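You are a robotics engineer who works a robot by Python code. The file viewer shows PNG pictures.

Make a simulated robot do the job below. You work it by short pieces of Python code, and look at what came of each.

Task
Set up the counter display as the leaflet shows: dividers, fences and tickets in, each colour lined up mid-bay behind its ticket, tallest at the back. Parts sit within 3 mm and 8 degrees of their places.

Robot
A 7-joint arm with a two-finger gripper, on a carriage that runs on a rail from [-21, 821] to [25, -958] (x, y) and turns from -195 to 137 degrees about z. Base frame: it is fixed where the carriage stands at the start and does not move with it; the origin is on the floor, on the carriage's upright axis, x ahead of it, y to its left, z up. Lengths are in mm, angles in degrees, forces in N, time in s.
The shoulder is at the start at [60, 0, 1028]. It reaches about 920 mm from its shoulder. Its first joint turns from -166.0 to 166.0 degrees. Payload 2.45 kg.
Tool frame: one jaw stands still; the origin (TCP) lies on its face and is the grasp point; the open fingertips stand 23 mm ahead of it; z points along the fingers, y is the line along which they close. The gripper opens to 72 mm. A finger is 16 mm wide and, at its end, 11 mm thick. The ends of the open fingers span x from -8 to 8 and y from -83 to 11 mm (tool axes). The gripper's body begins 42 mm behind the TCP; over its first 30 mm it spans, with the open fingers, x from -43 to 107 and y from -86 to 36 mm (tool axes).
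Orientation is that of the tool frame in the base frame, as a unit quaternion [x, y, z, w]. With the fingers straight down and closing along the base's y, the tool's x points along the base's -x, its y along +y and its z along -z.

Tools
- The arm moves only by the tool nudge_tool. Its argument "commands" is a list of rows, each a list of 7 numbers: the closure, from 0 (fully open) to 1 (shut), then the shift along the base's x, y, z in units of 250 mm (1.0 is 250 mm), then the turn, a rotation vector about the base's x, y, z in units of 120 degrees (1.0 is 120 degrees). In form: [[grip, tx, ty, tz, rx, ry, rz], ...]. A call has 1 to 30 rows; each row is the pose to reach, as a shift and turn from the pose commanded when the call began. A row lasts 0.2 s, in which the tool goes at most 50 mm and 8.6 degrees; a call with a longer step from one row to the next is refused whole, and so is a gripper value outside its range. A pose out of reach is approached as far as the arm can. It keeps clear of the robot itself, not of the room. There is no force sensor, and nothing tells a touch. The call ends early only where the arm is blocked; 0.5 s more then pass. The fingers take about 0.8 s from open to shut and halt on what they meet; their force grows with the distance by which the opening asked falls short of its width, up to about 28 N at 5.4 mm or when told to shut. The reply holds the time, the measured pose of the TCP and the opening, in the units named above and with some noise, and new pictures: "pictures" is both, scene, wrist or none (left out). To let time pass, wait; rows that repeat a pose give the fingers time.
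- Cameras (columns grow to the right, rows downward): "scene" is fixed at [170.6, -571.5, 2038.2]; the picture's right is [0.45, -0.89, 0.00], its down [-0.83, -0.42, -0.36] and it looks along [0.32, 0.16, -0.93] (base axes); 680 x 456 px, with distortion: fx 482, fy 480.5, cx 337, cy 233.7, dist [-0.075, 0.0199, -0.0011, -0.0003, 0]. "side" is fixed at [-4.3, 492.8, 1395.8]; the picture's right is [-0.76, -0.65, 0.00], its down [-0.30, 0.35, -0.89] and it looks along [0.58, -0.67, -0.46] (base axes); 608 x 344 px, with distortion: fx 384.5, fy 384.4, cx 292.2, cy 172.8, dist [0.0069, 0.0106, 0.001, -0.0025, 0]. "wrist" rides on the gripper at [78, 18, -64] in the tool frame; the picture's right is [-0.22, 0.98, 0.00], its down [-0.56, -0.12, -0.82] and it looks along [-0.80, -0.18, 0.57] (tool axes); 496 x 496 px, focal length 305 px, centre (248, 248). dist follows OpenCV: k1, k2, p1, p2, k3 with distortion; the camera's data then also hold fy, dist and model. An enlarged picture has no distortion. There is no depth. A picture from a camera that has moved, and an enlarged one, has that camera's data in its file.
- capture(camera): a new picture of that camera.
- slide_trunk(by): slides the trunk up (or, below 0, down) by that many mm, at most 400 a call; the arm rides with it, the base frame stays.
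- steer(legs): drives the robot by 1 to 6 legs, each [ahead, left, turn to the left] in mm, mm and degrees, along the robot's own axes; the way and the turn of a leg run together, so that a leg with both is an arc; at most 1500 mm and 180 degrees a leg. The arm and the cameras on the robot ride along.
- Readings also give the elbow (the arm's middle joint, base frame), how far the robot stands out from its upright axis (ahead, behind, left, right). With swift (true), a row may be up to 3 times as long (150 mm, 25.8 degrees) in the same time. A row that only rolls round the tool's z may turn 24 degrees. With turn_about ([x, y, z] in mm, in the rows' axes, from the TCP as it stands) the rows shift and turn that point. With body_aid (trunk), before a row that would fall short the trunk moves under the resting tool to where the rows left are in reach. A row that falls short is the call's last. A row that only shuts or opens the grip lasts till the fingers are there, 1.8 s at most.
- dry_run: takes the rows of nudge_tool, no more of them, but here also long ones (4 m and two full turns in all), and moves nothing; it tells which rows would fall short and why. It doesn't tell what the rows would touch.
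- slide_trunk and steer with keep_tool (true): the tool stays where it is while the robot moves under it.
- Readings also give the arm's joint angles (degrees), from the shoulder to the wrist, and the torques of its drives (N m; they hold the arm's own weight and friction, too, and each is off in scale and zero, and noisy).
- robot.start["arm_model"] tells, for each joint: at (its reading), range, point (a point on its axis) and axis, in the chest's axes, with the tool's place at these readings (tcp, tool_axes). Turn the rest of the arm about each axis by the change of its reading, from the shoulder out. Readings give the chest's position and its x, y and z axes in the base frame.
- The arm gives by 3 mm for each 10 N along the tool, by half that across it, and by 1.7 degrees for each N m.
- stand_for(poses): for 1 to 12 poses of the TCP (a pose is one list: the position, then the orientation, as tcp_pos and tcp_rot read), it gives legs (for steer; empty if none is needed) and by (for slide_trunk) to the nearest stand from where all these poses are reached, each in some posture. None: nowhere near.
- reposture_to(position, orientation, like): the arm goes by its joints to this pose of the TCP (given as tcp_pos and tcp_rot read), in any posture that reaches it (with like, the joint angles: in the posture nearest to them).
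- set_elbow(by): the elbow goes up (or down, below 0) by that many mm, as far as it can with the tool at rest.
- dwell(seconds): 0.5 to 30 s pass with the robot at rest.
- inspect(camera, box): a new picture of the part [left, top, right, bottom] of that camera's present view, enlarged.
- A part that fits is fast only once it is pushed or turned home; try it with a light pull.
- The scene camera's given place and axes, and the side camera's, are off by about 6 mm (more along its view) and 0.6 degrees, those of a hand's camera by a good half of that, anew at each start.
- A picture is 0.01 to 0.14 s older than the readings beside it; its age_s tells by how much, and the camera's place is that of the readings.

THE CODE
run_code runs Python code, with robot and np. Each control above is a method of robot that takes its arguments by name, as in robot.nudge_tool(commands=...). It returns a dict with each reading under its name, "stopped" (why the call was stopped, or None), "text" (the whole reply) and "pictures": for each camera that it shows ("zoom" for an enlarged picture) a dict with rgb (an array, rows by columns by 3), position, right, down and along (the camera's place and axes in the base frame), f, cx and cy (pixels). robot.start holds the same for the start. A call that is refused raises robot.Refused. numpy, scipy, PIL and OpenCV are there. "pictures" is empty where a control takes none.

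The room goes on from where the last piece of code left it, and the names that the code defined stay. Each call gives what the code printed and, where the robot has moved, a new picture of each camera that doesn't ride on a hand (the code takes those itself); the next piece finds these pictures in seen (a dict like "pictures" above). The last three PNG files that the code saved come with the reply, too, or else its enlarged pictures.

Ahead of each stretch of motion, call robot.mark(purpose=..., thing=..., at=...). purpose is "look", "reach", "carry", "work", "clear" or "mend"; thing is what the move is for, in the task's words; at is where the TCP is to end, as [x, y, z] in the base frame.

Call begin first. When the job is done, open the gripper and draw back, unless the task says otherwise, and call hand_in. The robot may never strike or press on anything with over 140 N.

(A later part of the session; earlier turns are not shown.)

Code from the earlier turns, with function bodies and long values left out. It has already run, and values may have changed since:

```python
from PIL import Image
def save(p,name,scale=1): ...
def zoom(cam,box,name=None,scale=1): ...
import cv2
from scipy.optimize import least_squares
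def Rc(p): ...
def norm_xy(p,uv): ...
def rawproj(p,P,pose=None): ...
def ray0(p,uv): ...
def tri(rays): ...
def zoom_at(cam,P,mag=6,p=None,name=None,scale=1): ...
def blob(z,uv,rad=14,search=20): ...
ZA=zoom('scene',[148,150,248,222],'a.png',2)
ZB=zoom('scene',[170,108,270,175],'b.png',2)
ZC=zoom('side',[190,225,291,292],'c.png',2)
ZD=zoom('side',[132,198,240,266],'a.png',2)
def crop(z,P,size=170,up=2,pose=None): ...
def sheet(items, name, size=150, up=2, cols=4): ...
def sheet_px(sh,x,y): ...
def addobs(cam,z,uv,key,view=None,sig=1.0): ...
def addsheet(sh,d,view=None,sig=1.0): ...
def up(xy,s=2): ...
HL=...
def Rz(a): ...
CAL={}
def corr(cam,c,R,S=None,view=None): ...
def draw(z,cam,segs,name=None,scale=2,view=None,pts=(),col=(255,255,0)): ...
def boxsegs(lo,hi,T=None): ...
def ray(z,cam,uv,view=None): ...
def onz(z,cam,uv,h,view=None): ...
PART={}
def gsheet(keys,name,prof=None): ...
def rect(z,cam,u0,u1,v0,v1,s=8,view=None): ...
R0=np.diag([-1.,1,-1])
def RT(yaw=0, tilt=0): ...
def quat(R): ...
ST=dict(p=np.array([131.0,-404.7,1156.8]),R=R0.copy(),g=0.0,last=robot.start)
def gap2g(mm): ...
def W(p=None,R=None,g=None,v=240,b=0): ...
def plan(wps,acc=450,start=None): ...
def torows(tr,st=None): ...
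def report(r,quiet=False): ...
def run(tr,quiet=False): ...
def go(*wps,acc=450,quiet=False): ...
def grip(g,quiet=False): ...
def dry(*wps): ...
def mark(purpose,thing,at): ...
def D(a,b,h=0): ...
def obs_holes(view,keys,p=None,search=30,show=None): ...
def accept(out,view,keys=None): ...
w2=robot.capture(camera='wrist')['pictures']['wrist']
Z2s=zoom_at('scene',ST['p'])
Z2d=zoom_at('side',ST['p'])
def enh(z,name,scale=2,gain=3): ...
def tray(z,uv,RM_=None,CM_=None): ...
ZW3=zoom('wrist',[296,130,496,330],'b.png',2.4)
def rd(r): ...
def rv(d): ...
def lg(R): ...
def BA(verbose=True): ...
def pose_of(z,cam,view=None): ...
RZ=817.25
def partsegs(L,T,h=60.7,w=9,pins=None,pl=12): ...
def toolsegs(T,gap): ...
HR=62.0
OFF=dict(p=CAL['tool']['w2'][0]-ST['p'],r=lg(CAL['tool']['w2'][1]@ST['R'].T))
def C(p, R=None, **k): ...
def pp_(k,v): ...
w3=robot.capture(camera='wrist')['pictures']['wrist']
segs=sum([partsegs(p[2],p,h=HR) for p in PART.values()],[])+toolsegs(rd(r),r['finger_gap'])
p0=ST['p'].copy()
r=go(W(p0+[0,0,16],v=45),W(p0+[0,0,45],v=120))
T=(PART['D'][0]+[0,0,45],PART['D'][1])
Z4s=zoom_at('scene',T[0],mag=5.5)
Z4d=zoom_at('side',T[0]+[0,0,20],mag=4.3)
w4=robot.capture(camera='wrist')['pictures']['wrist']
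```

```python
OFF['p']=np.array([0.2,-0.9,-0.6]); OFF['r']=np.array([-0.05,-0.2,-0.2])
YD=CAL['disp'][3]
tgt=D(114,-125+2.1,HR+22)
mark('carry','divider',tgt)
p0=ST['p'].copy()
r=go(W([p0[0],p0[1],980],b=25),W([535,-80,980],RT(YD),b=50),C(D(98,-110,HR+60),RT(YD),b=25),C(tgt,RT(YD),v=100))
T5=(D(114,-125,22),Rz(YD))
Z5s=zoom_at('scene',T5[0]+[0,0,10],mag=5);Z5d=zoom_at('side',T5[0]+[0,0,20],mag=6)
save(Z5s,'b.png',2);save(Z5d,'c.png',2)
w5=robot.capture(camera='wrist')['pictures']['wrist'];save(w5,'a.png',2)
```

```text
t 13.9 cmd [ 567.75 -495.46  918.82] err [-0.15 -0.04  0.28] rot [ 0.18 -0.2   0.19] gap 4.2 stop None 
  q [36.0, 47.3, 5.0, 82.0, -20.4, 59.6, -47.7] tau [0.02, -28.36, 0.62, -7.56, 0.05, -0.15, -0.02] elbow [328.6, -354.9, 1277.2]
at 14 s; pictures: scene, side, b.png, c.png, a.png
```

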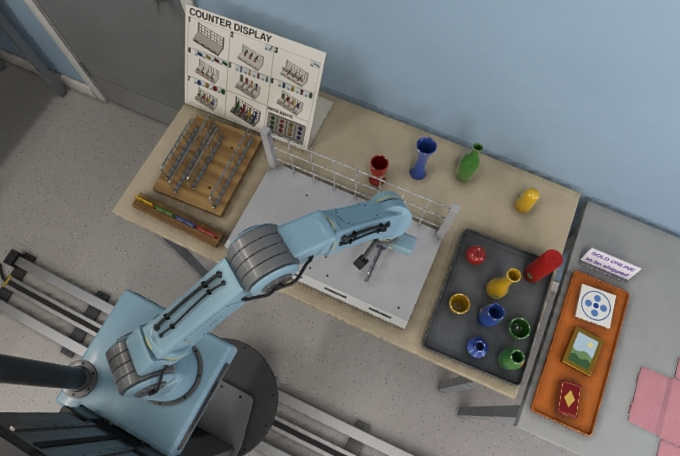

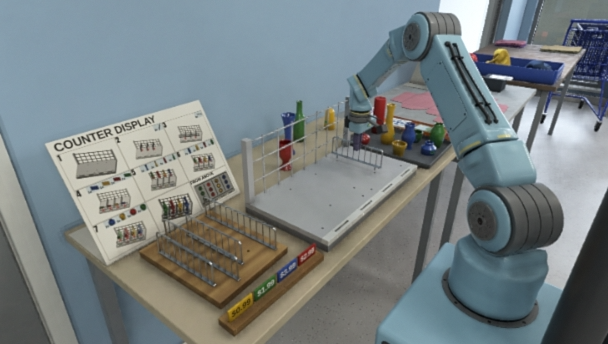

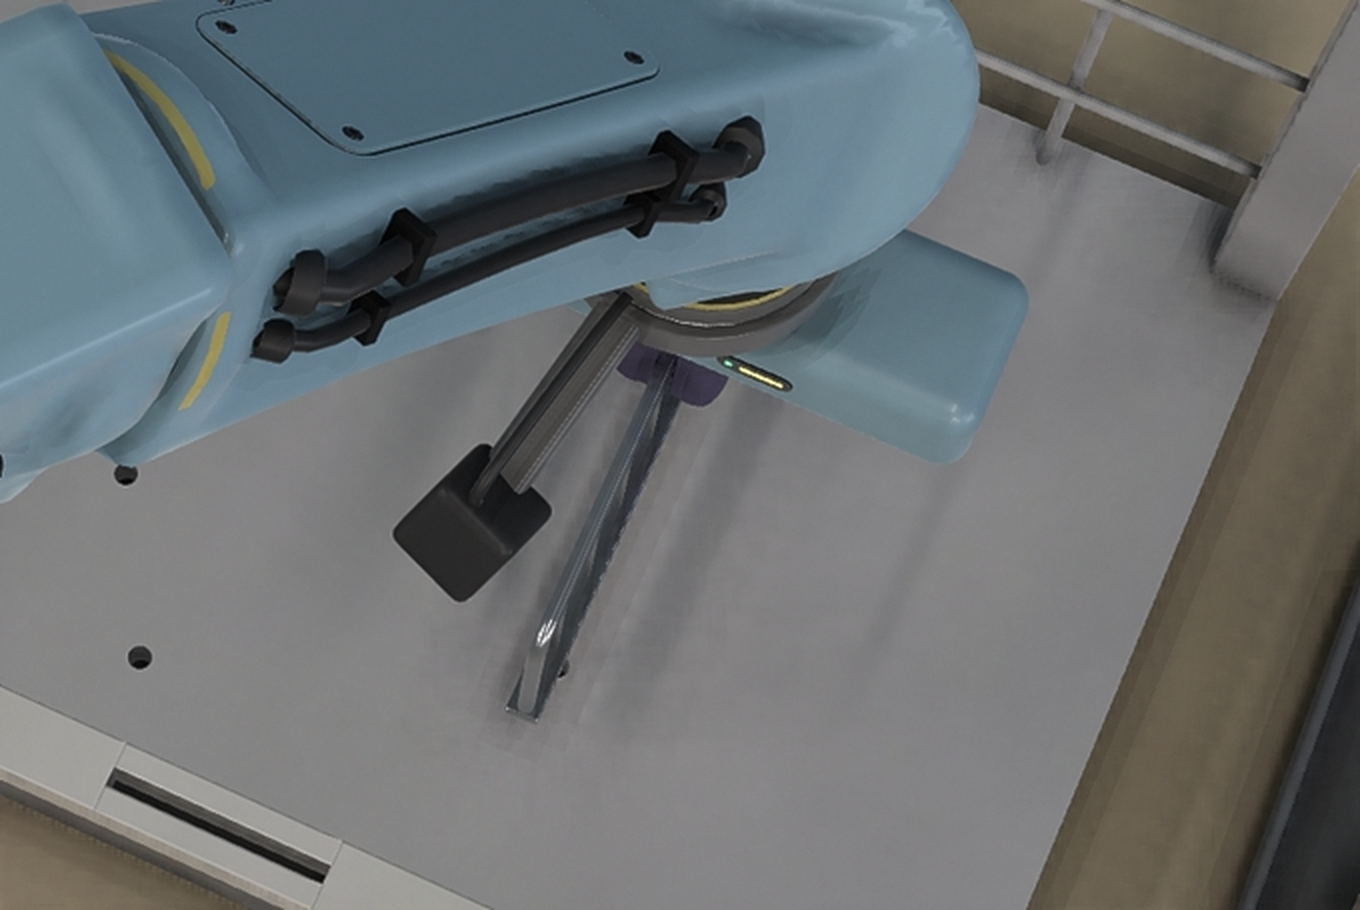

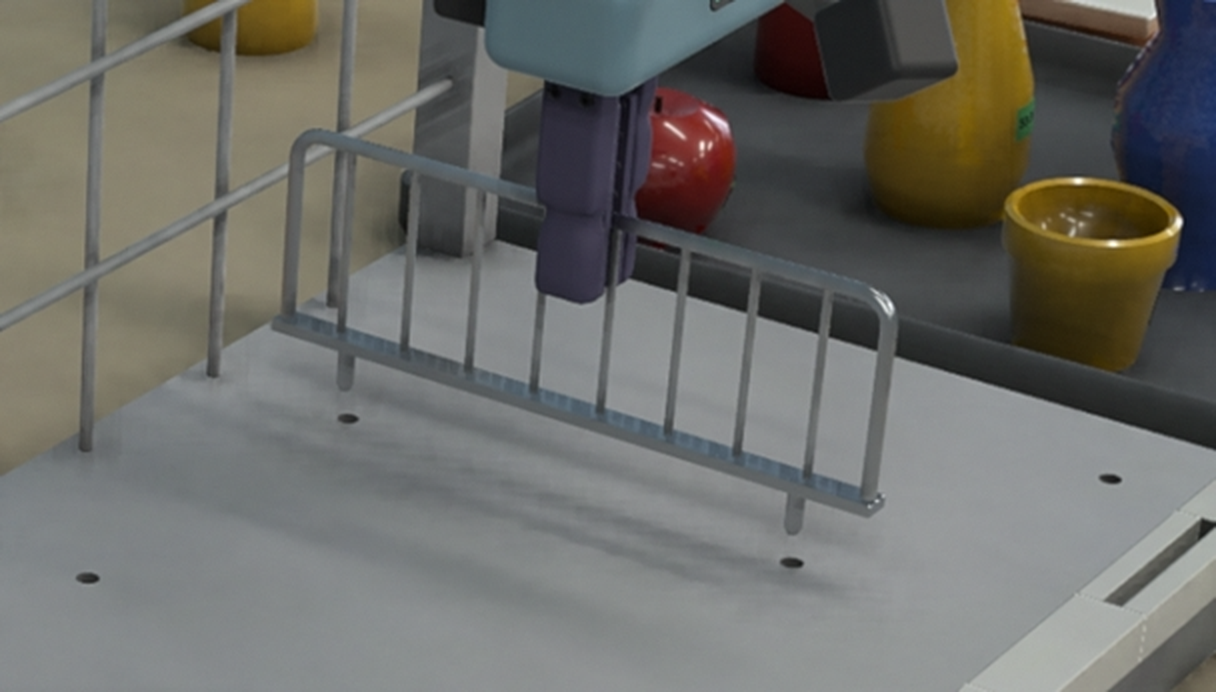

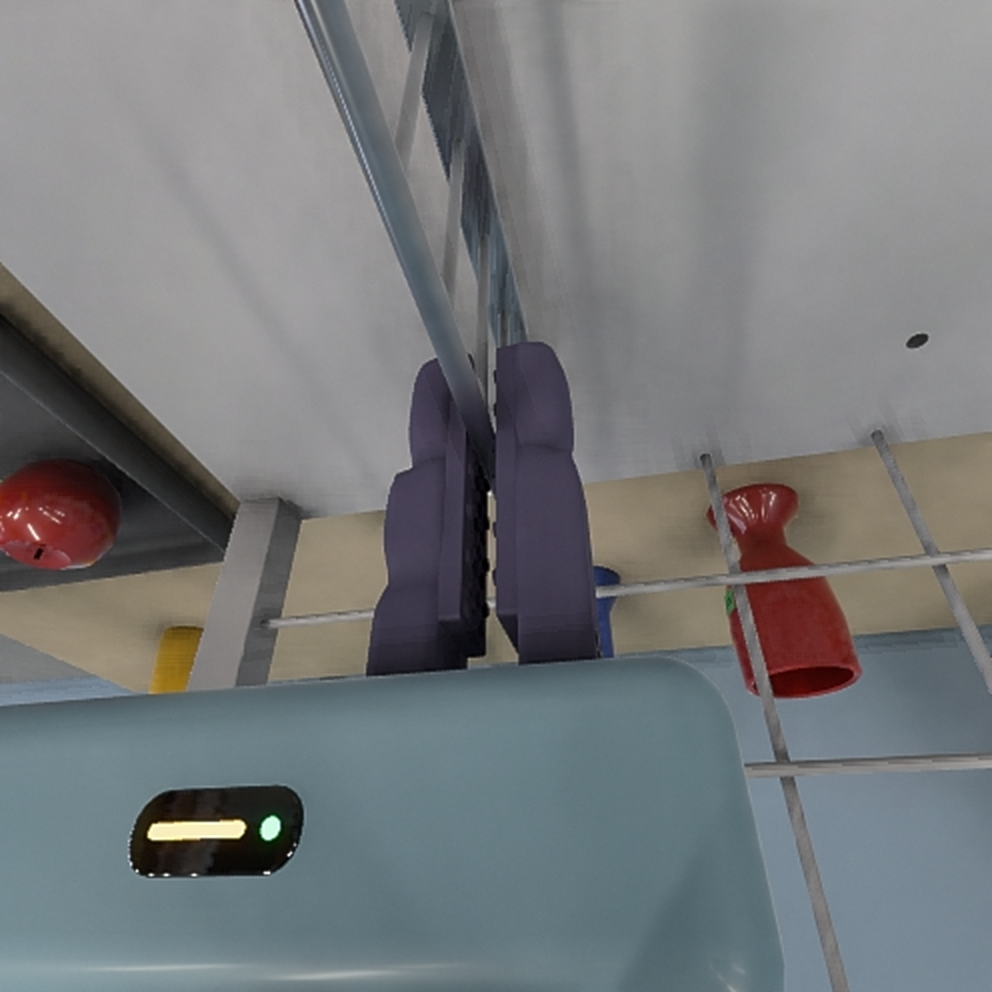

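```python
from scipy.ndimage import map_coordinates
def wiremodel(L,h=HR,pin=70,w=9,nb=8,pl=13):
    e=L/2-2.5; m=[]  # (kind,a,b,r)
    m.append(('t',(-e+10,0,h),(e-10,0,h),2.5))
    for s in(-1,1): m.append(('t',(s*e,0,10),(s*e,0,h-10),2.5)); m.append(('t',(s*pin,0,-4),(s*pin,0,-pl+3),2.5))
    for x in np.linspace(-L/2,L/2,nb+2)[1:-1]: m.append(('t',(x,0,10),(x,0,h-8),1.25))
    m.append(('b',(-L/2,-w/2,0),(L/2,w/2,4),0))
    return m
def hitbox(c,P,T,lo,hi):
    o=(c-T[0])@T[1]; d=(P-c)@T[1]; d=np.where(abs(d)<1e-9,1e-9,d)
    t0=(np.array(lo)-o)/d;t1=(np.array(hi)-o)/d; a=np.minimum(t0,t1).max(1);b=np.maximum(t0,t1).min(1)
    return (a<b)&(a<0.999)&(b>0)
def toolboxes(gap): return [((-9,0,-45),(9,16,24)),((-9,-gap-17,-45),(9,-gap,24)),((-24,-88,-95),(24,34,-41)),((-45,-45,-260),(45,45,-70))]
CAMBOX=((62,-8,-100),(110,42,-44))
def samples(model,T,c,step=3):
    out=[]; cl=(c-T[0])@T[1]
    for kind,a,b,r in model:
        a=np.array(a,float);b=np.array(b,float)
        if kind in'te':
            n=max(int(np.linalg.norm(b-a)/step),2); 
            for s in np.linspace(0,1,n): out.append((a+(b-a)*s,(b-a)/np.linalg.norm(b-a),r))
        else:
            for ax in range(3):
                i,j=[k for k in range(3) if k!=ax]
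                for si in(0,1):
                    for sj in(0,1):
                        fi=cl[i]>b[i] if si else cl[i]<a[i]; fj=cl[j]>b[j] if sj else cl[j]<a[j]
                        if fi==fj and not(kind=='B' and fi): continue
                        ln=b[ax]-a[ax]
                        if ln<3.5: continue
                        for s in np.linspace(1.5,ln-1.5,max(int(ln/(step if ln>20 else 1.5)),2)):
                            p=np.zeros(3);p[ax]=a[ax]+s;p[i]=(a,b)[si][i];p[j]=(a,b)[sj][j]; out.append((p,np.eye(3)[ax],0))
    return np.array([o[0] for o in out]),np.array([o[1] for o in out]),np.array([o[2] for o in out])
def prj(z,ps,P):
    q=(P-ps[0])@ps[1]; return q[:,:2]/q[:,2:]*z['f']+[z['cx'],z['cy']]-z.get('half',0),q[:,2]
def measure(view,model,T,search,occ):
    z,ps,sel=view
    if '_im' not in z: z['_im']=cv2.GaussianBlur(np.asarray(z['rgb']).astype('float32'),(0,0),0.7)
    im=z['_im']; p,d,r=samples(model,T,ps[0]); P=p@T[1].T+T[0]; uv,dep=prj(z,ps,P); t=prj(z,ps,P+0.5*d@T[1].T)[0]-uv
    tl=np.linalg.norm(t,axis=1); t/=tl[:,None]; n=np.c_[-t[:,1],t[:,0]]; sc=z['f']/dep
    ok=(dep>20)&(uv[:,0]>6)&(uv[:,1]>6)&(uv[:,0]<im.shape[1]-7)&(uv[:,1]<im.shape[0]-7)&(tl/0.5/np.abs(sc)>0.35)
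    for To,lo,hi in occ: ok&=~hitbox(ps[0],P,To,lo,hi)
    if sel is not None: ok&=sel(p)
    M=[]
    for i in np.where(ok)[0]:
        P1=P[i]-ps[0]; 
        rw=r[i]*sc[i]*np.sqrt(1+(n[i]@((uv[i]-[z['cx'],z['cy']])/z['f']))**2); S_=max(search*sc[i],1.5); ts=np.arange(-S_-rw-2,S_+rw+2.01,0.25)
        pr=0
        for k in(-2,-1,0,1,2):
            xy=uv[i]+ts[:,None]*n[i]+k*t[i]
            pr=pr+cv2.remap(im,xy[None,:,0].astype('float32'),xy[None,:,1].astype('float32'),cv2.INTER_LINEAR)[0]/5
        g=np.linalg.norm(np.gradient(cv2.GaussianBlur(pr,(1,9),1.5),axis=0),axis=1)*4
        tt=np.arange(-S_,S_+.01,0.1)
        s=np.sqrt(np.interp(tt-rw,ts,g)*np.interp(tt+rw,ts,g)); j=s.argmax()
        if s[j]>3.5 and 0<j<len(tt)-1: M.append((p[i],uv[i]+tt[j]*n[i],n[i],sc[i],s[j],r[i]))
    return M
def fitpose(views,model,T,occ=(),searches=(2.5,1.5,1.0,0.7),prior=(3,3,3,2,2,2),verbose=True,ctr=(0,0,0)):
    T0=T; x=np.zeros(6); ctr=np.array(ctr,float)
    def TT(x): R=T0[1]@rv(x[3:]); return (T0[0]+T0[1]@(x[:3]+ctr)-R@ctr,R)
    for s in searches:
        Ms=[measure(v,model,TT(x),s,occ) for v in views]
        Ar=[[np.array([m[k] for m in M]) for k in range(6)] if M else None for M in Ms]
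        def res(x,sep=False):
            T=TT(x); out=[]
            for v,a in zip(views,Ar):
                if a is None: out.append(np.zeros(0)); continue
                out.append(((prj(v[0],v[1],a[0]@T[1].T+T[0])[0]-a[1])*a[2]).sum(1)/a[3]/0.25)
            return out if sep else np.concatenate(out+[x/np.array(prior)*2])
        so=least_squares(res,x,loss='cauchy',f_scale=1.0); x=so.x
    sd=np.sqrt(np.diag(np.linalg.inv(so.jac.T@so.jac)))*2
    if verbose: print('fit',x,'sd',sd,'n',[len(M) for M in Ms],'med',[round(float(np.median(abs(o))*.25),2) if len(o) else None for o in res(x,True)])
    return TT(x),Ms
def showfit(view,model,T,M,name,scale=2):
    z,ps,_=view; im=cv2.resize(np.asarray(z['rgb']).astype('uint8'),None,fx=scale,fy=scale,interpolation=cv2.INTER_CUBIC)
    p,d,r=samples(model,T,ps[0]); uv,dep=prj(z,ps,p@T[1].T+T[0])
    for u,dd in zip(uv,dep):
        if dd>5: cv2.circle(im,tuple(map(int,((u+.5)*scale-.5)*16)),20,(255,255,0),-1,cv2.LINE_AA,4)
    for m in M: cv2.circle(im,tuple(map(int,((m[1]+.5)*scale-.5)*16)),20,(255,0,0),-1,cv2.LINE_AA,4)
    Image.fromarray(im).save(name)
def occ_tool(T,gap,cam=True): return [(T,lo,hi) for lo,hi in toolboxes(gap)+([CAMBOX] if cam else [])]
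MD=wiremodel(185)
V=[(Z5s,pose_of(Z5s,'scene'),lambda p:p[:,0]<-10),(Z5d,pose_of(Z5d,'side'),None)]
Tf,Ms=fitpose(V,MD,T5,occ_tool(rd(ST['last']),4.2))
showfit(V[0],MD,Tf,Ms[0],'b.png');showfit(V[1],MD,Tf,Ms[1],'c.png')
def todisp(P): d=CAL['disp']; return (np.asarray(P)-d[:3])@Rz(d[3])
for s in(-70,70): print('pin tip',todisp(Tf[0]+Tf[1]@[s,0,-13]))
```

```text
fit [ 6.82 -9.91 -6.19 -1.21 -1.14  2.04] sd [0.15 0.24 0.14 0.2  0.09 0.13] n [21, 310] med [0.26, 0.13]
pin tip [  51.14 -137.69    1.45]
pin tip [ 191.03 -132.67    4.18]
at 14 s; pictures: b.png, c.png
```

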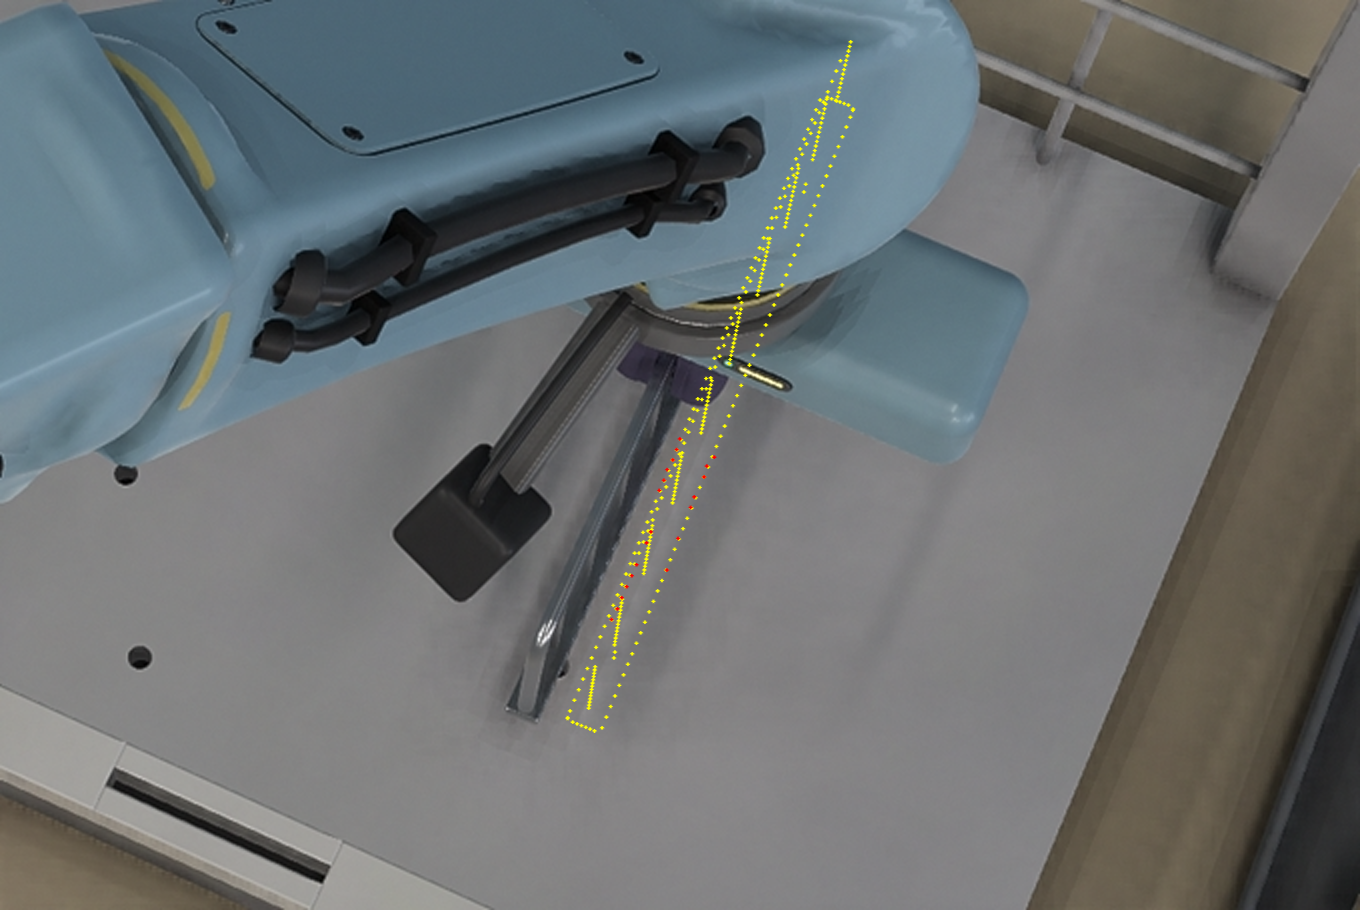

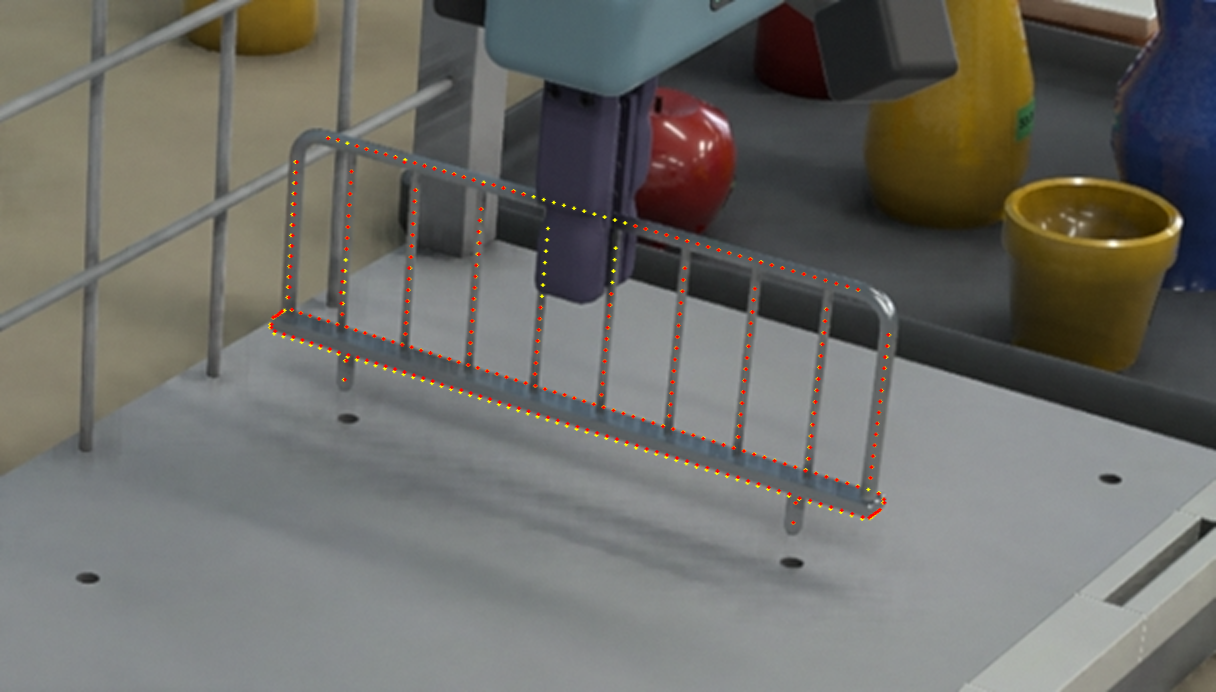

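```python
def shapefit(views,k,pin,nb):
    T0=PART[k][:2];L=PART[k][2]; model=wiremodel(L,pin=pin,nb=nb); model=[m for m in model if m[1][2]>=0]
    x=np.zeros(12)
    def deform(p,r,x):
        p=p.copy(); rail=(r>2)&(p[:,2]>HR-1); post=(r>2)&~rail; bar=(r>0)&(r<2); box=r==0
        p[rail,2]+=x[6]; p[post,0]+=np.sign(p[post,0])*x[7]; p[bar,0]+=p[bar,0]/(L/2)*x[8]
        p[box,0]+=p[box,0]/(L/2)*x[9]; p[box,1]+=p[box,1]/4.5*x[10]; p[box,2]+=p[box,2]/4*x[11]
        return p
    TT=lambda x:(T0[0]+T0[1]@x[:3],T0[1]@rv(x[3:6]))
    Ms=[measure(v,model,T0,1.2,[]) for v in views]; Ar=[[np.array([m[k] for m in M]) for k in range(6)] for M in Ms if M]; vs=[v for v,M in zip(views,Ms) if M]
    def res(x):
        T=TT(x); return np.concatenate([((prj(v[0],v[1],deform(a[0],a[5],x)@T[1].T+T[0])[0]-a[1])*a[2]).sum(1)/a[3]/0.2 for v,a in zip(vs,Ar)]+[x/[1,1,.02,1,.02,1,1,1,1,1,1,1]])
    so=least_squares(res,x,loss='cauchy'); print(k,so.x,[len(M) for M in Ms]); return TT(so.x)
ZW3['half']=0.5; w2['half']=0.5
Vs=[(z_,pose_of(z_,c),None) for z_,c in[(ZA,'scene'),(ZB,'scene'),(ZC,'side'),(ZD,'side')]]+[(w2,pose_of(w2,'wrist','w2'),None)]
print('   dx dy dz rx ry rz | rail post bar end halfw thick')
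RACKT={}
for k in 'ABCDE': RACKT[k]=shapefit(Vs,k,70,8 if k in'ACD' else 11)
```

```text
dx dy dz rx ry rz | rail post bar end halfw thick
A [ 0.12 -0.28 -0.55 -0.29  0.   -0.15 -1.05 -0.03  0.53 -0.82  0.47  0.08] [148, 243, 150, 188, 58]
B [-0.16 -0.15  0.    0.11 -0.01 -0.13 -1.13 -0.34  0.12 -0.7  -0.75  1.51] [213, 321, 282, 325, 208]
C [ 0.07  0.01 -0.    0.08 -0.   -0.11 -0.97  0.01  0.45 -0.52  0.02  0.39] [164, 206, 221, 258, 189]
D [ 0.17 -0.3  -1.49 -0.07 -0.01 -0.1   0.51 -0.1   0.41 -1.43 -0.    1.94] [184, 177, 191, 235, 143]
E [-0.03 -0.17 -1.28 -0.01 -0.03 -0.11  0.38 -0.56  0.13 -0.65 -0.17  2.05] [240, 195, 172, 231, 208]
at 14 s; pictures: none, as the robot has not moved
```

```python
HR=61.0
def wiremodel(L,h=61.0,pin=70,w=9,nb=8,pl=13,strip=True):
    e=L/2-3; m=[]
    m.append(('t',(-e+10,0,h),(e-10,0,h),2.5))
    for s in(-1,1): m.append(('t',(s*e,0,10),(s*e,0,h-10),2.5)); m.append(('t',(s*pin,0,-4),(s*pin,0,-pl+3),2.5))
    for x in np.linspace(-L/2,L/2,nb+2)[1:-1]: m.append(('t',(x,0,10),(x,0,h-8),1.25))
    if strip: m.append(('b',(-e-2.2,-w/2,0.3),(e+2.2,w/2,3.9),0))
    return m
MD=wiremodel(186); MF=wiremodel(244,pin=100,nb=11)
tubes=lambda p:(abs(p[:,1])<0.1)&((p[:,2]>5)|(p[:,2]<-1))
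Z5s=zoom_at('scene',T5[0]+[-40,0,10],mag=6)
V=[(Z5s,pose_of(Z5s,'scene'),lambda p:(p[:,0]<-10)&((p[:,2]>60)|((p[:,2]<5)&(p[:,2]>-1)&((p[:,1]<-4)|(p[:,0]<-80))))),(Z5d,pose_of(Z5d,'side'),tubes)]
Tf,Ms=fitpose(V,MD,T5,occ_tool(rd(ST['last']),4.2),prior=(1.5,1.5,1.5,.7,.5,.4),searches=(1.5,1.2,1,.8))
showfit(V[0],MD,Tf,Ms[0],'b.png');showfit(V[1],MD,Tf,Ms[1],'c.png')
for s in(-70,70): print('pin tip',todisp(Tf[0]+Tf[1]@[s,0,-13]))
# part in the tool, from the wrist camera
w5['half']=0.5; PW=(CAL['CM'],CAL['RM']); Tin=(np.array([0,-2.1,HR]),R0.copy())
Vw=[(w5,PW,lambda p:(p[:,0]<-12))]
Tw,Mw=fitpose(Vw,MD,Tin,occ_tool((np.zeros(3),np.eye(3)),4.2,False),prior=(1,1,1,1,.5,.5),searches=(2,1.2,.8,.6),ctr=(0,0,HR)); showfit(Vw[0],MD,Tw,Mw[0],'a.png')
p,R=rd(ST['last'])
for s in(-70,70): print('pin tip by reading',todisp(p+R@(Tw[0]+Tw[1]@[s,0,-13])))
```

```text
fit [ 0.47  1.64 -0.45  0.08 -0.3   0.48] sd [0.18 0.33 0.21 0.34 0.11 0.09] n [10, 174] med [0.48, 0.02]
pin tip [  44.55 -123.93    8.18]
pin tip [ 184.54 -122.76    8.92]
fit [ 0.07  1.36 -0.2  -1.19 -2.73  0.33] sd [0.61 0.41 1.06 0.26 1.15 0.5 ] n [57] med [0.07]
pin tip by reading [  47.37 -124.86    7.44]
pin tip by reading [ 187.2  -123.07   14.11]
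at 14 s; pictures: b.png, c.png, a.png
```

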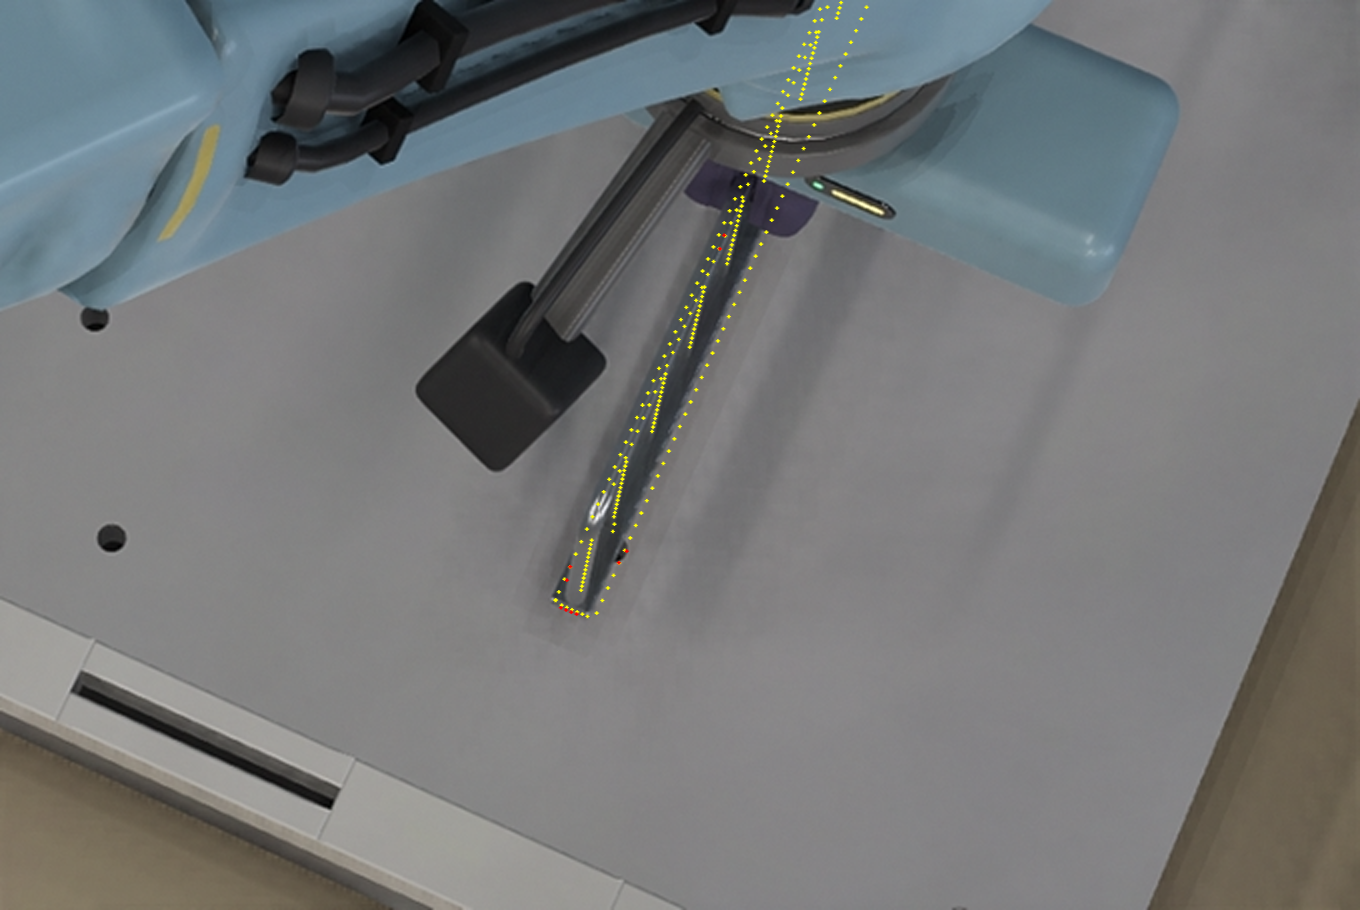

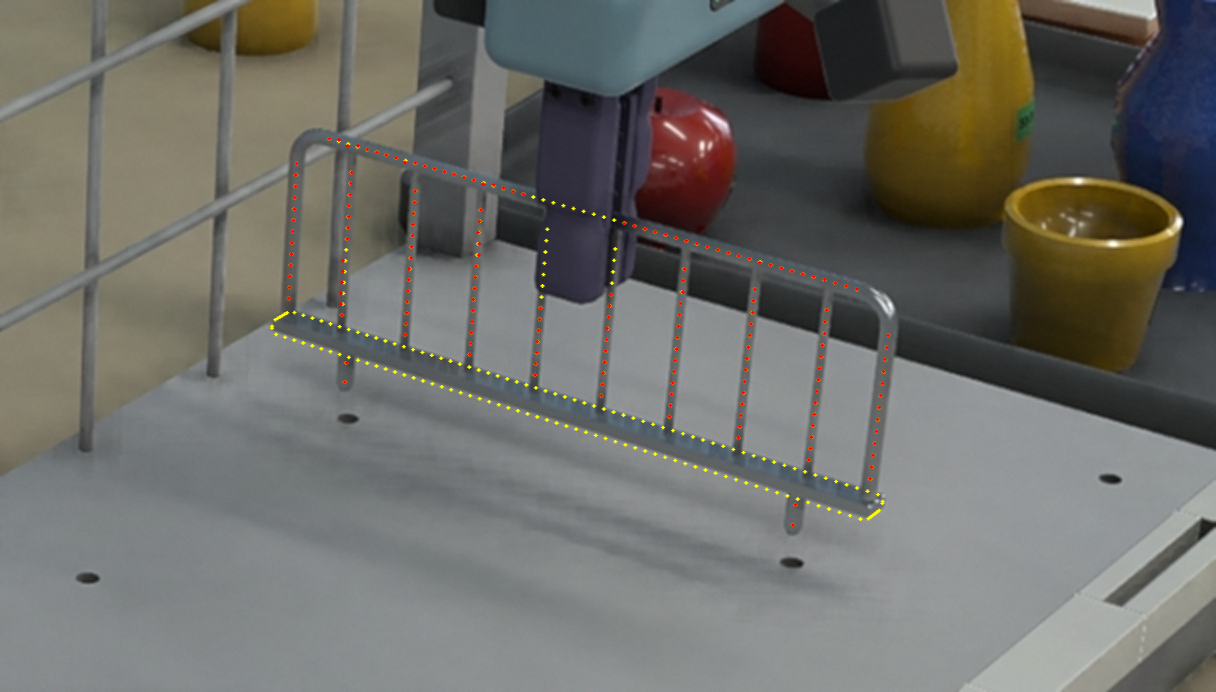

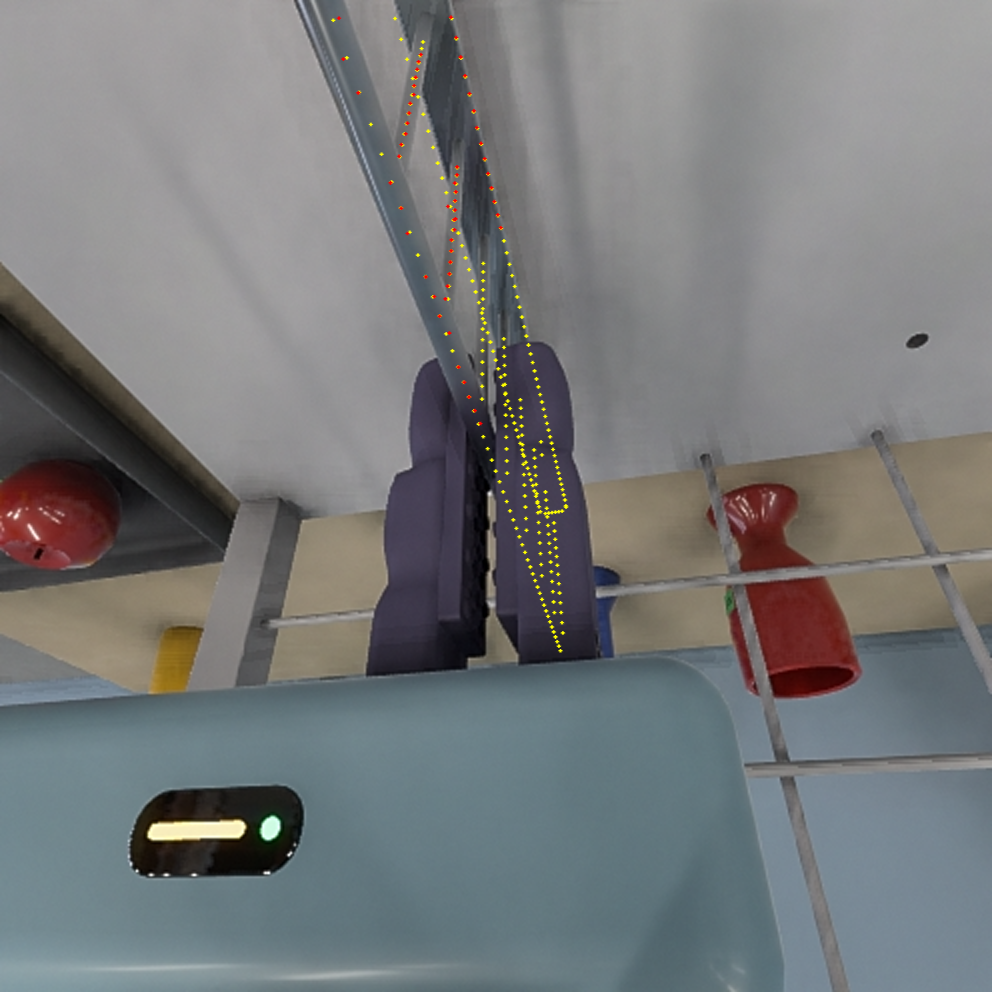

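```python
def rectplane(z,ps,T,xr,yr,h,s=12,grid=None):
    xx,yy=np.meshgrid(np.arange(xr[0],xr[1],1/s),np.arange(yr[1],yr[0],-1/s)); P=np.stack([xx,yy,np.full_like(xx,h)],-1).reshape(-1,3)@T[1].T+T[0]
    m=prj(z,ps,P)[0].reshape(*xx.shape,2).astype('float32')
    im=cv2.remap(np.asarray(z['rgb']).astype('uint8'),m[...,0],m[...,1],cv2.INTER_CUBIC)
    lo,hi=np.percentile(im,(0.5,99)); im=np.clip((im.astype(float)-lo)/(hi-lo)*255,0,255).astype('uint8')
    if grid:
        for y in grid[1]:
            v=int(round((yr[1]-y)*s)); im[v,::4]=(255,255,0)
        for x in grid[0]:
            u=int(round((x-xr[0])*s)); im[::4,u]=(255,255,0)
    return im
ps=pose_of(Z5s,'scene')
a=rectplane(Z5s,ps,Tf,(-105,0),(-14,14),4,grid=([-93,-90],[-4.5,0,4.5])); b=rectplane(Z5s,ps,Tf,(-105,0),(-14,14),61,grid=([-90],[-2.5,2.5]))
Tc=RACKT['C']; Tc=(np.r_[Tc[0][:2],RZ],Tc[1])
c=rectplane(ZA,ps,Tc,(-105,0),(-14,14),4,grid=([-93,-90],[-4.5,0,4.5]))
Image.fromarray(np.vstack([a,b,c])).save('a.png')
```

```text
at 14 s; pictures: a.png
```

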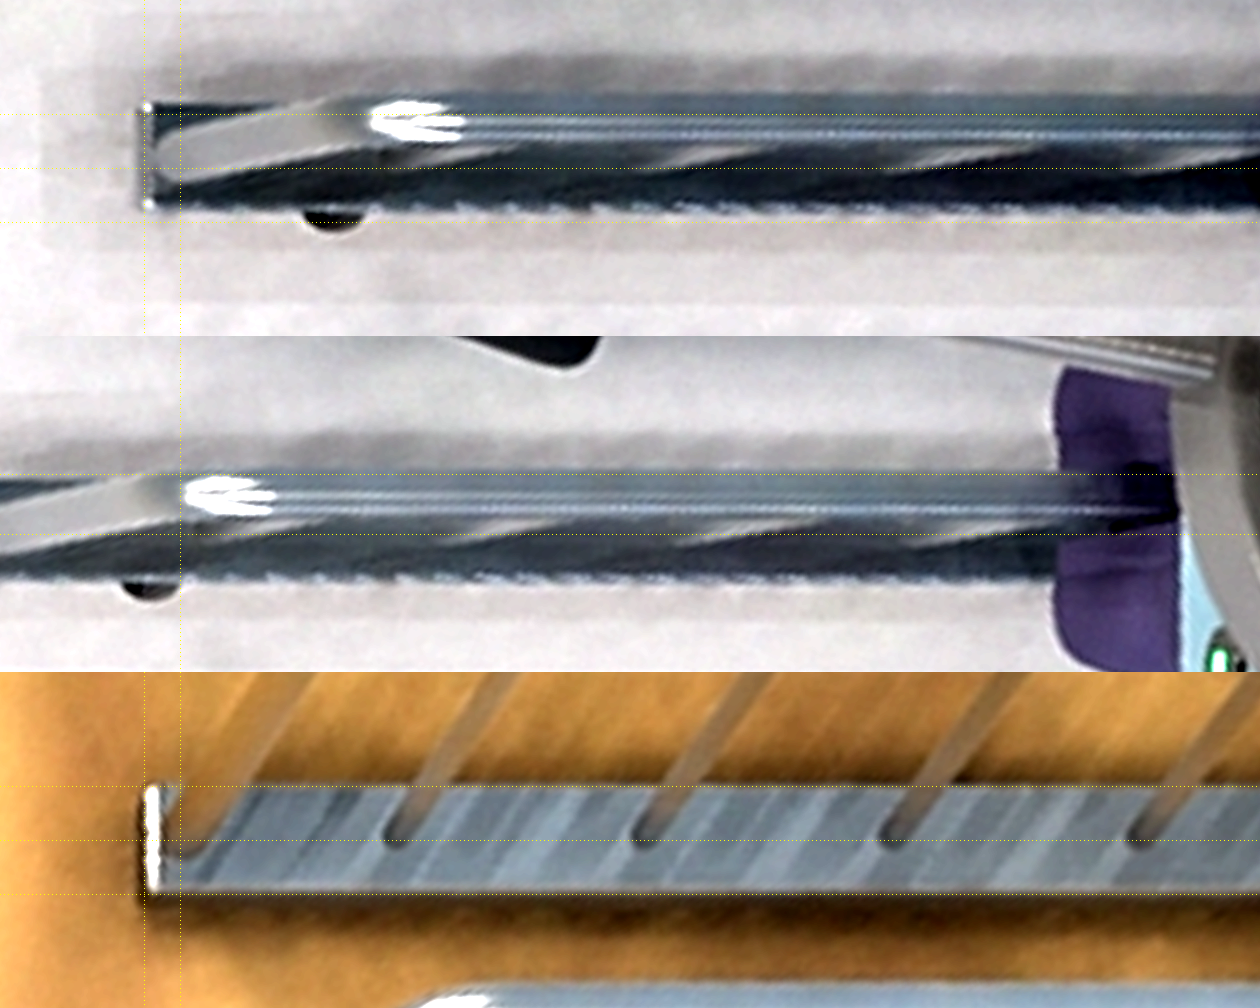

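```python
def fitpose(views,model,T,occ=(),searches=(2.5,1.5,1.0,0.7),prior=(3,3,3,2,2,2),verbose=True,ctr=(0,0,0),sprior=0.01,wts=None):
    T0=T; nv=len(views); x=np.zeros(6+nv); ctr=np.array(ctr,float); wts=wts or [1]*nv
    def TT(x): R=T0[1]@rv(x[3:6]); return (T0[0]+T0[1]@(x[:3]+ctr)-R@ctr,R)
    mid=np.array([0,0,25.])
    for s in searches:
        Ms=[measure(v,model,TT(x),s,occ) for v in views]
        Ar=[[np.array([m[k] for m in M]) for k in range(6)] if M else None for M in Ms]
        def res(x,sep=False):
            T=TT(x); out=[]
            for i,(v,a) in enumerate(zip(views,Ar)):
                if a is None: out.append(np.zeros(0)); continue
                p=mid+(a[0]-mid)*(1+x[6+i]*sprior)
                out.append(((prj(v[0],v[1],p@T[1].T+T[0])[0]-a[1])*a[2]).sum(1)/a[3]/0.25*wts[i])
            return out if sep else np.concatenate(out+[x[:6]/np.array(prior)*2,x[6:]])
        so=least_squares(res,x,loss='cauchy' if s<1.3 else 'soft_l1',f_scale=1.0); x=so.x
    sd=np.sqrt(np.diag(np.linalg.inv(so.jac.T@so.jac)))*2
    if verbose: print('fit',x,'sd',sd[:6],'n',[len(M) for M in Ms],'med',[round(float(np.median(abs(o))*.25),2) if len(o) else None for o in res(x,True)])
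    return TT(x),Ms
Tg=(Tf[0]+Tf[1]@[-0.5,0.9,0.5],Tf[1])
Tf2,Ms=fitpose(V,MD,Tg,occ_tool(rd(ST['last']),4.2),prior=(1.5,1.5,1.5,.7,.5,.4),searches=(1.2,1,.8))
for s in(-70,70): print('pin tip',todisp(Tf2[0]+Tf2[1]@[s,0,-13]))
print('part vs display',lg(Rz(-YD)@Tf2[1]), 'tool reading',todisp(rd(ST['last'])[0]),lg(Rz(-YD)@rd(ST['last'])[1]@R0.T))
a=rectplane(Z5s,ps,Tf2,(-105,0),(-14,14),4,grid=([-93,-90],[-4.5,0,4.5])); b=rectplane(Z5s,ps,Tf2,(-105,0),(-14,14),61,grid=([-90],[-2.5,2.5]))
Image.fromarray(np.vstack([a,b])).save('a.png')
o5=obs_holes('w5',list(HL),w5,search=20)
for k,z_,c,im in o5: print(k,todisp(onz(z_,'wrist',c+0.5,CAL['disp'][2])))
```

```text
fit [-0.23  0.53  0.29 -0.01 -0.06  0.11  0.01 -0.25] sd [0.18 0.27 0.36 0.41 0.16 0.27] n [38, 173] med [0.18, 0.05]
pin tip [  43.81 -122.66    8.89]
pin tip [ 183.8  -121.2     9.78]
part vs display [ 0.07 -0.37  0.6 ] tool reading [ 113.67 -122.03   84.88] [ 0.23 -0.    0.39]
d2b [-4.85  1.01] 349 | d3b [-40.89   9.53] 506 | 
d2b [184.3   -0.95   0.  ]
d3b [ 185.4  -136.15    0.  ]
at 14 s; pictures: a.png
```

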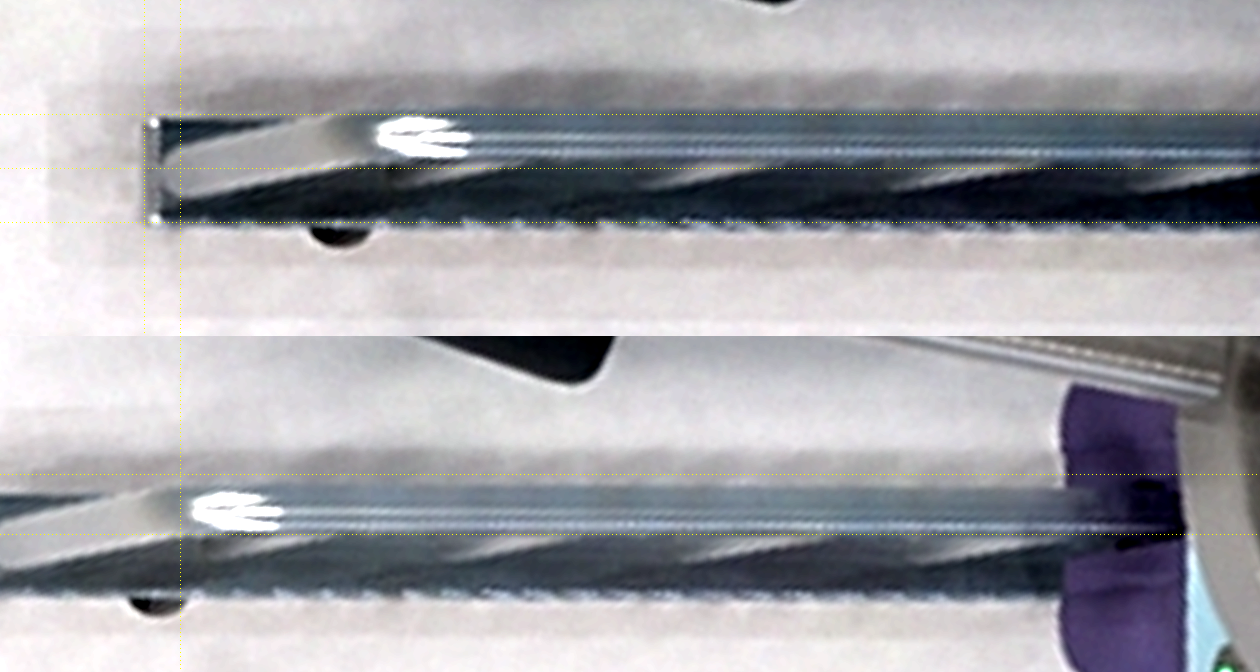

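```python
def corrected(Tm,Td):
    R=Td[1]@Tm[1].T; return Td[0]+R@(ST['p']-Tm[0]),R@ST['R']
def Tpins(pf,pr,roll=0):  # part pose from its pin tips in display coordinates
    pf=np.array(pf,float);pr=np.array(pr,float); x=(pr-pf)/np.linalg.norm(pr-pf); y=np.cross([0,0,1],x); y/=np.linalg.norm(y); R=Rz(YD)@np.stack([x,y,np.cross(x,y)],1)@rv([roll,0,0])
    return D(*((pf+pr)/2))+R@[0,0,13],R
Tm=Tpins((43.95,-122.9,8.75),(183.95,-122.15,9.55),0.2)
p,R=corrected(Tm,(D(114,-125,15),Rz(YD)))
mark('carry','divider',p)
r=go(W(p,R,v=25))
def look_div(T,model=MD,name='a.png',sel_s=None,side=tubes,ends=70):
    zs_=zoom_at('scene',T[0]+T[1]@[-40,0,10],mag=6); zd_=zoom_at('side',T[0]+[0,0,20],mag=6)
    V=[(zs_,pose_of(zs_,'scene'),sel_s or (lambda p:(p[:,0]<-10)&((p[:,2]>60)|((p[:,2]<5)&(p[:,2]>-1)&((p[:,1]<-4)|(p[:,0]<-80)))))),(zd_,pose_of(zd_,'side'),side)]
    Tf,Ms=fitpose(V,model,T,occ_tool(rd(ST['last']),4.2),prior=(1,1,1,.4,.4,.25),searches=(1.8,1.2,.8))
    for s in(-ends,ends): print('pin tip',todisp(Tf[0]+Tf[1]@[s,0,-13]))
    print('part vs display',lg(Rz(-YD)@Tf[1]), 'tool reading',todisp(rd(ST['last'])[0]),lg(Rz(-YD)@rd(ST['last'])[1]@R0.T))
    a=rectplane(zs_,V[0][1],Tf,(-105,0),(-14,14),4,grid=([-93,-90],[-4.5,0,4.5])); b=rectplane(zs_,V[0][1],Tf,(-105,0),(-14,14),61,grid=([-90],[-2.5,2.5]))
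    Image.fromarray(np.vstack([a,b])).save(name); save(zd_,'c.png',2.2)
    return Tf,V,Ms
Tf,V,Ms=look_div((D(114,-125,15),Rz(YD)))
```

```text
t 14.7 cmd [ 568.3  -497.66  911.67] err [0.4  0.06 0.53] rot [0.04 0.16 0.04] gap 4.2 stop None 
  q [35.5, 48.4, 4.3, 80.9, -20.9, 60.0, -47.2] tau [1.19, -29.05, 0.91, -7.21, 0.01, -0.17, -0.06] elbow [333.3, -359.8, 1267.7]
fit [ 0.15 -0.14 -0.06 -0.53  0.45  0.08 -0.01 -0.25] sd [0.16 0.23 0.38 0.47 0.16 0.26] n [38, 171] med [0.15, 0.04]
pin tip [  44.05 -125.36    2.49]
pin tip [ 184.04 -125.17    1.39]
part vs display [-0.53  0.45  0.08] tool reading [ 114.71 -124.16   77.98] [-0.11  0.69 -0.07]
at 15 s; pictures: scene, side, a.png, c.png
```

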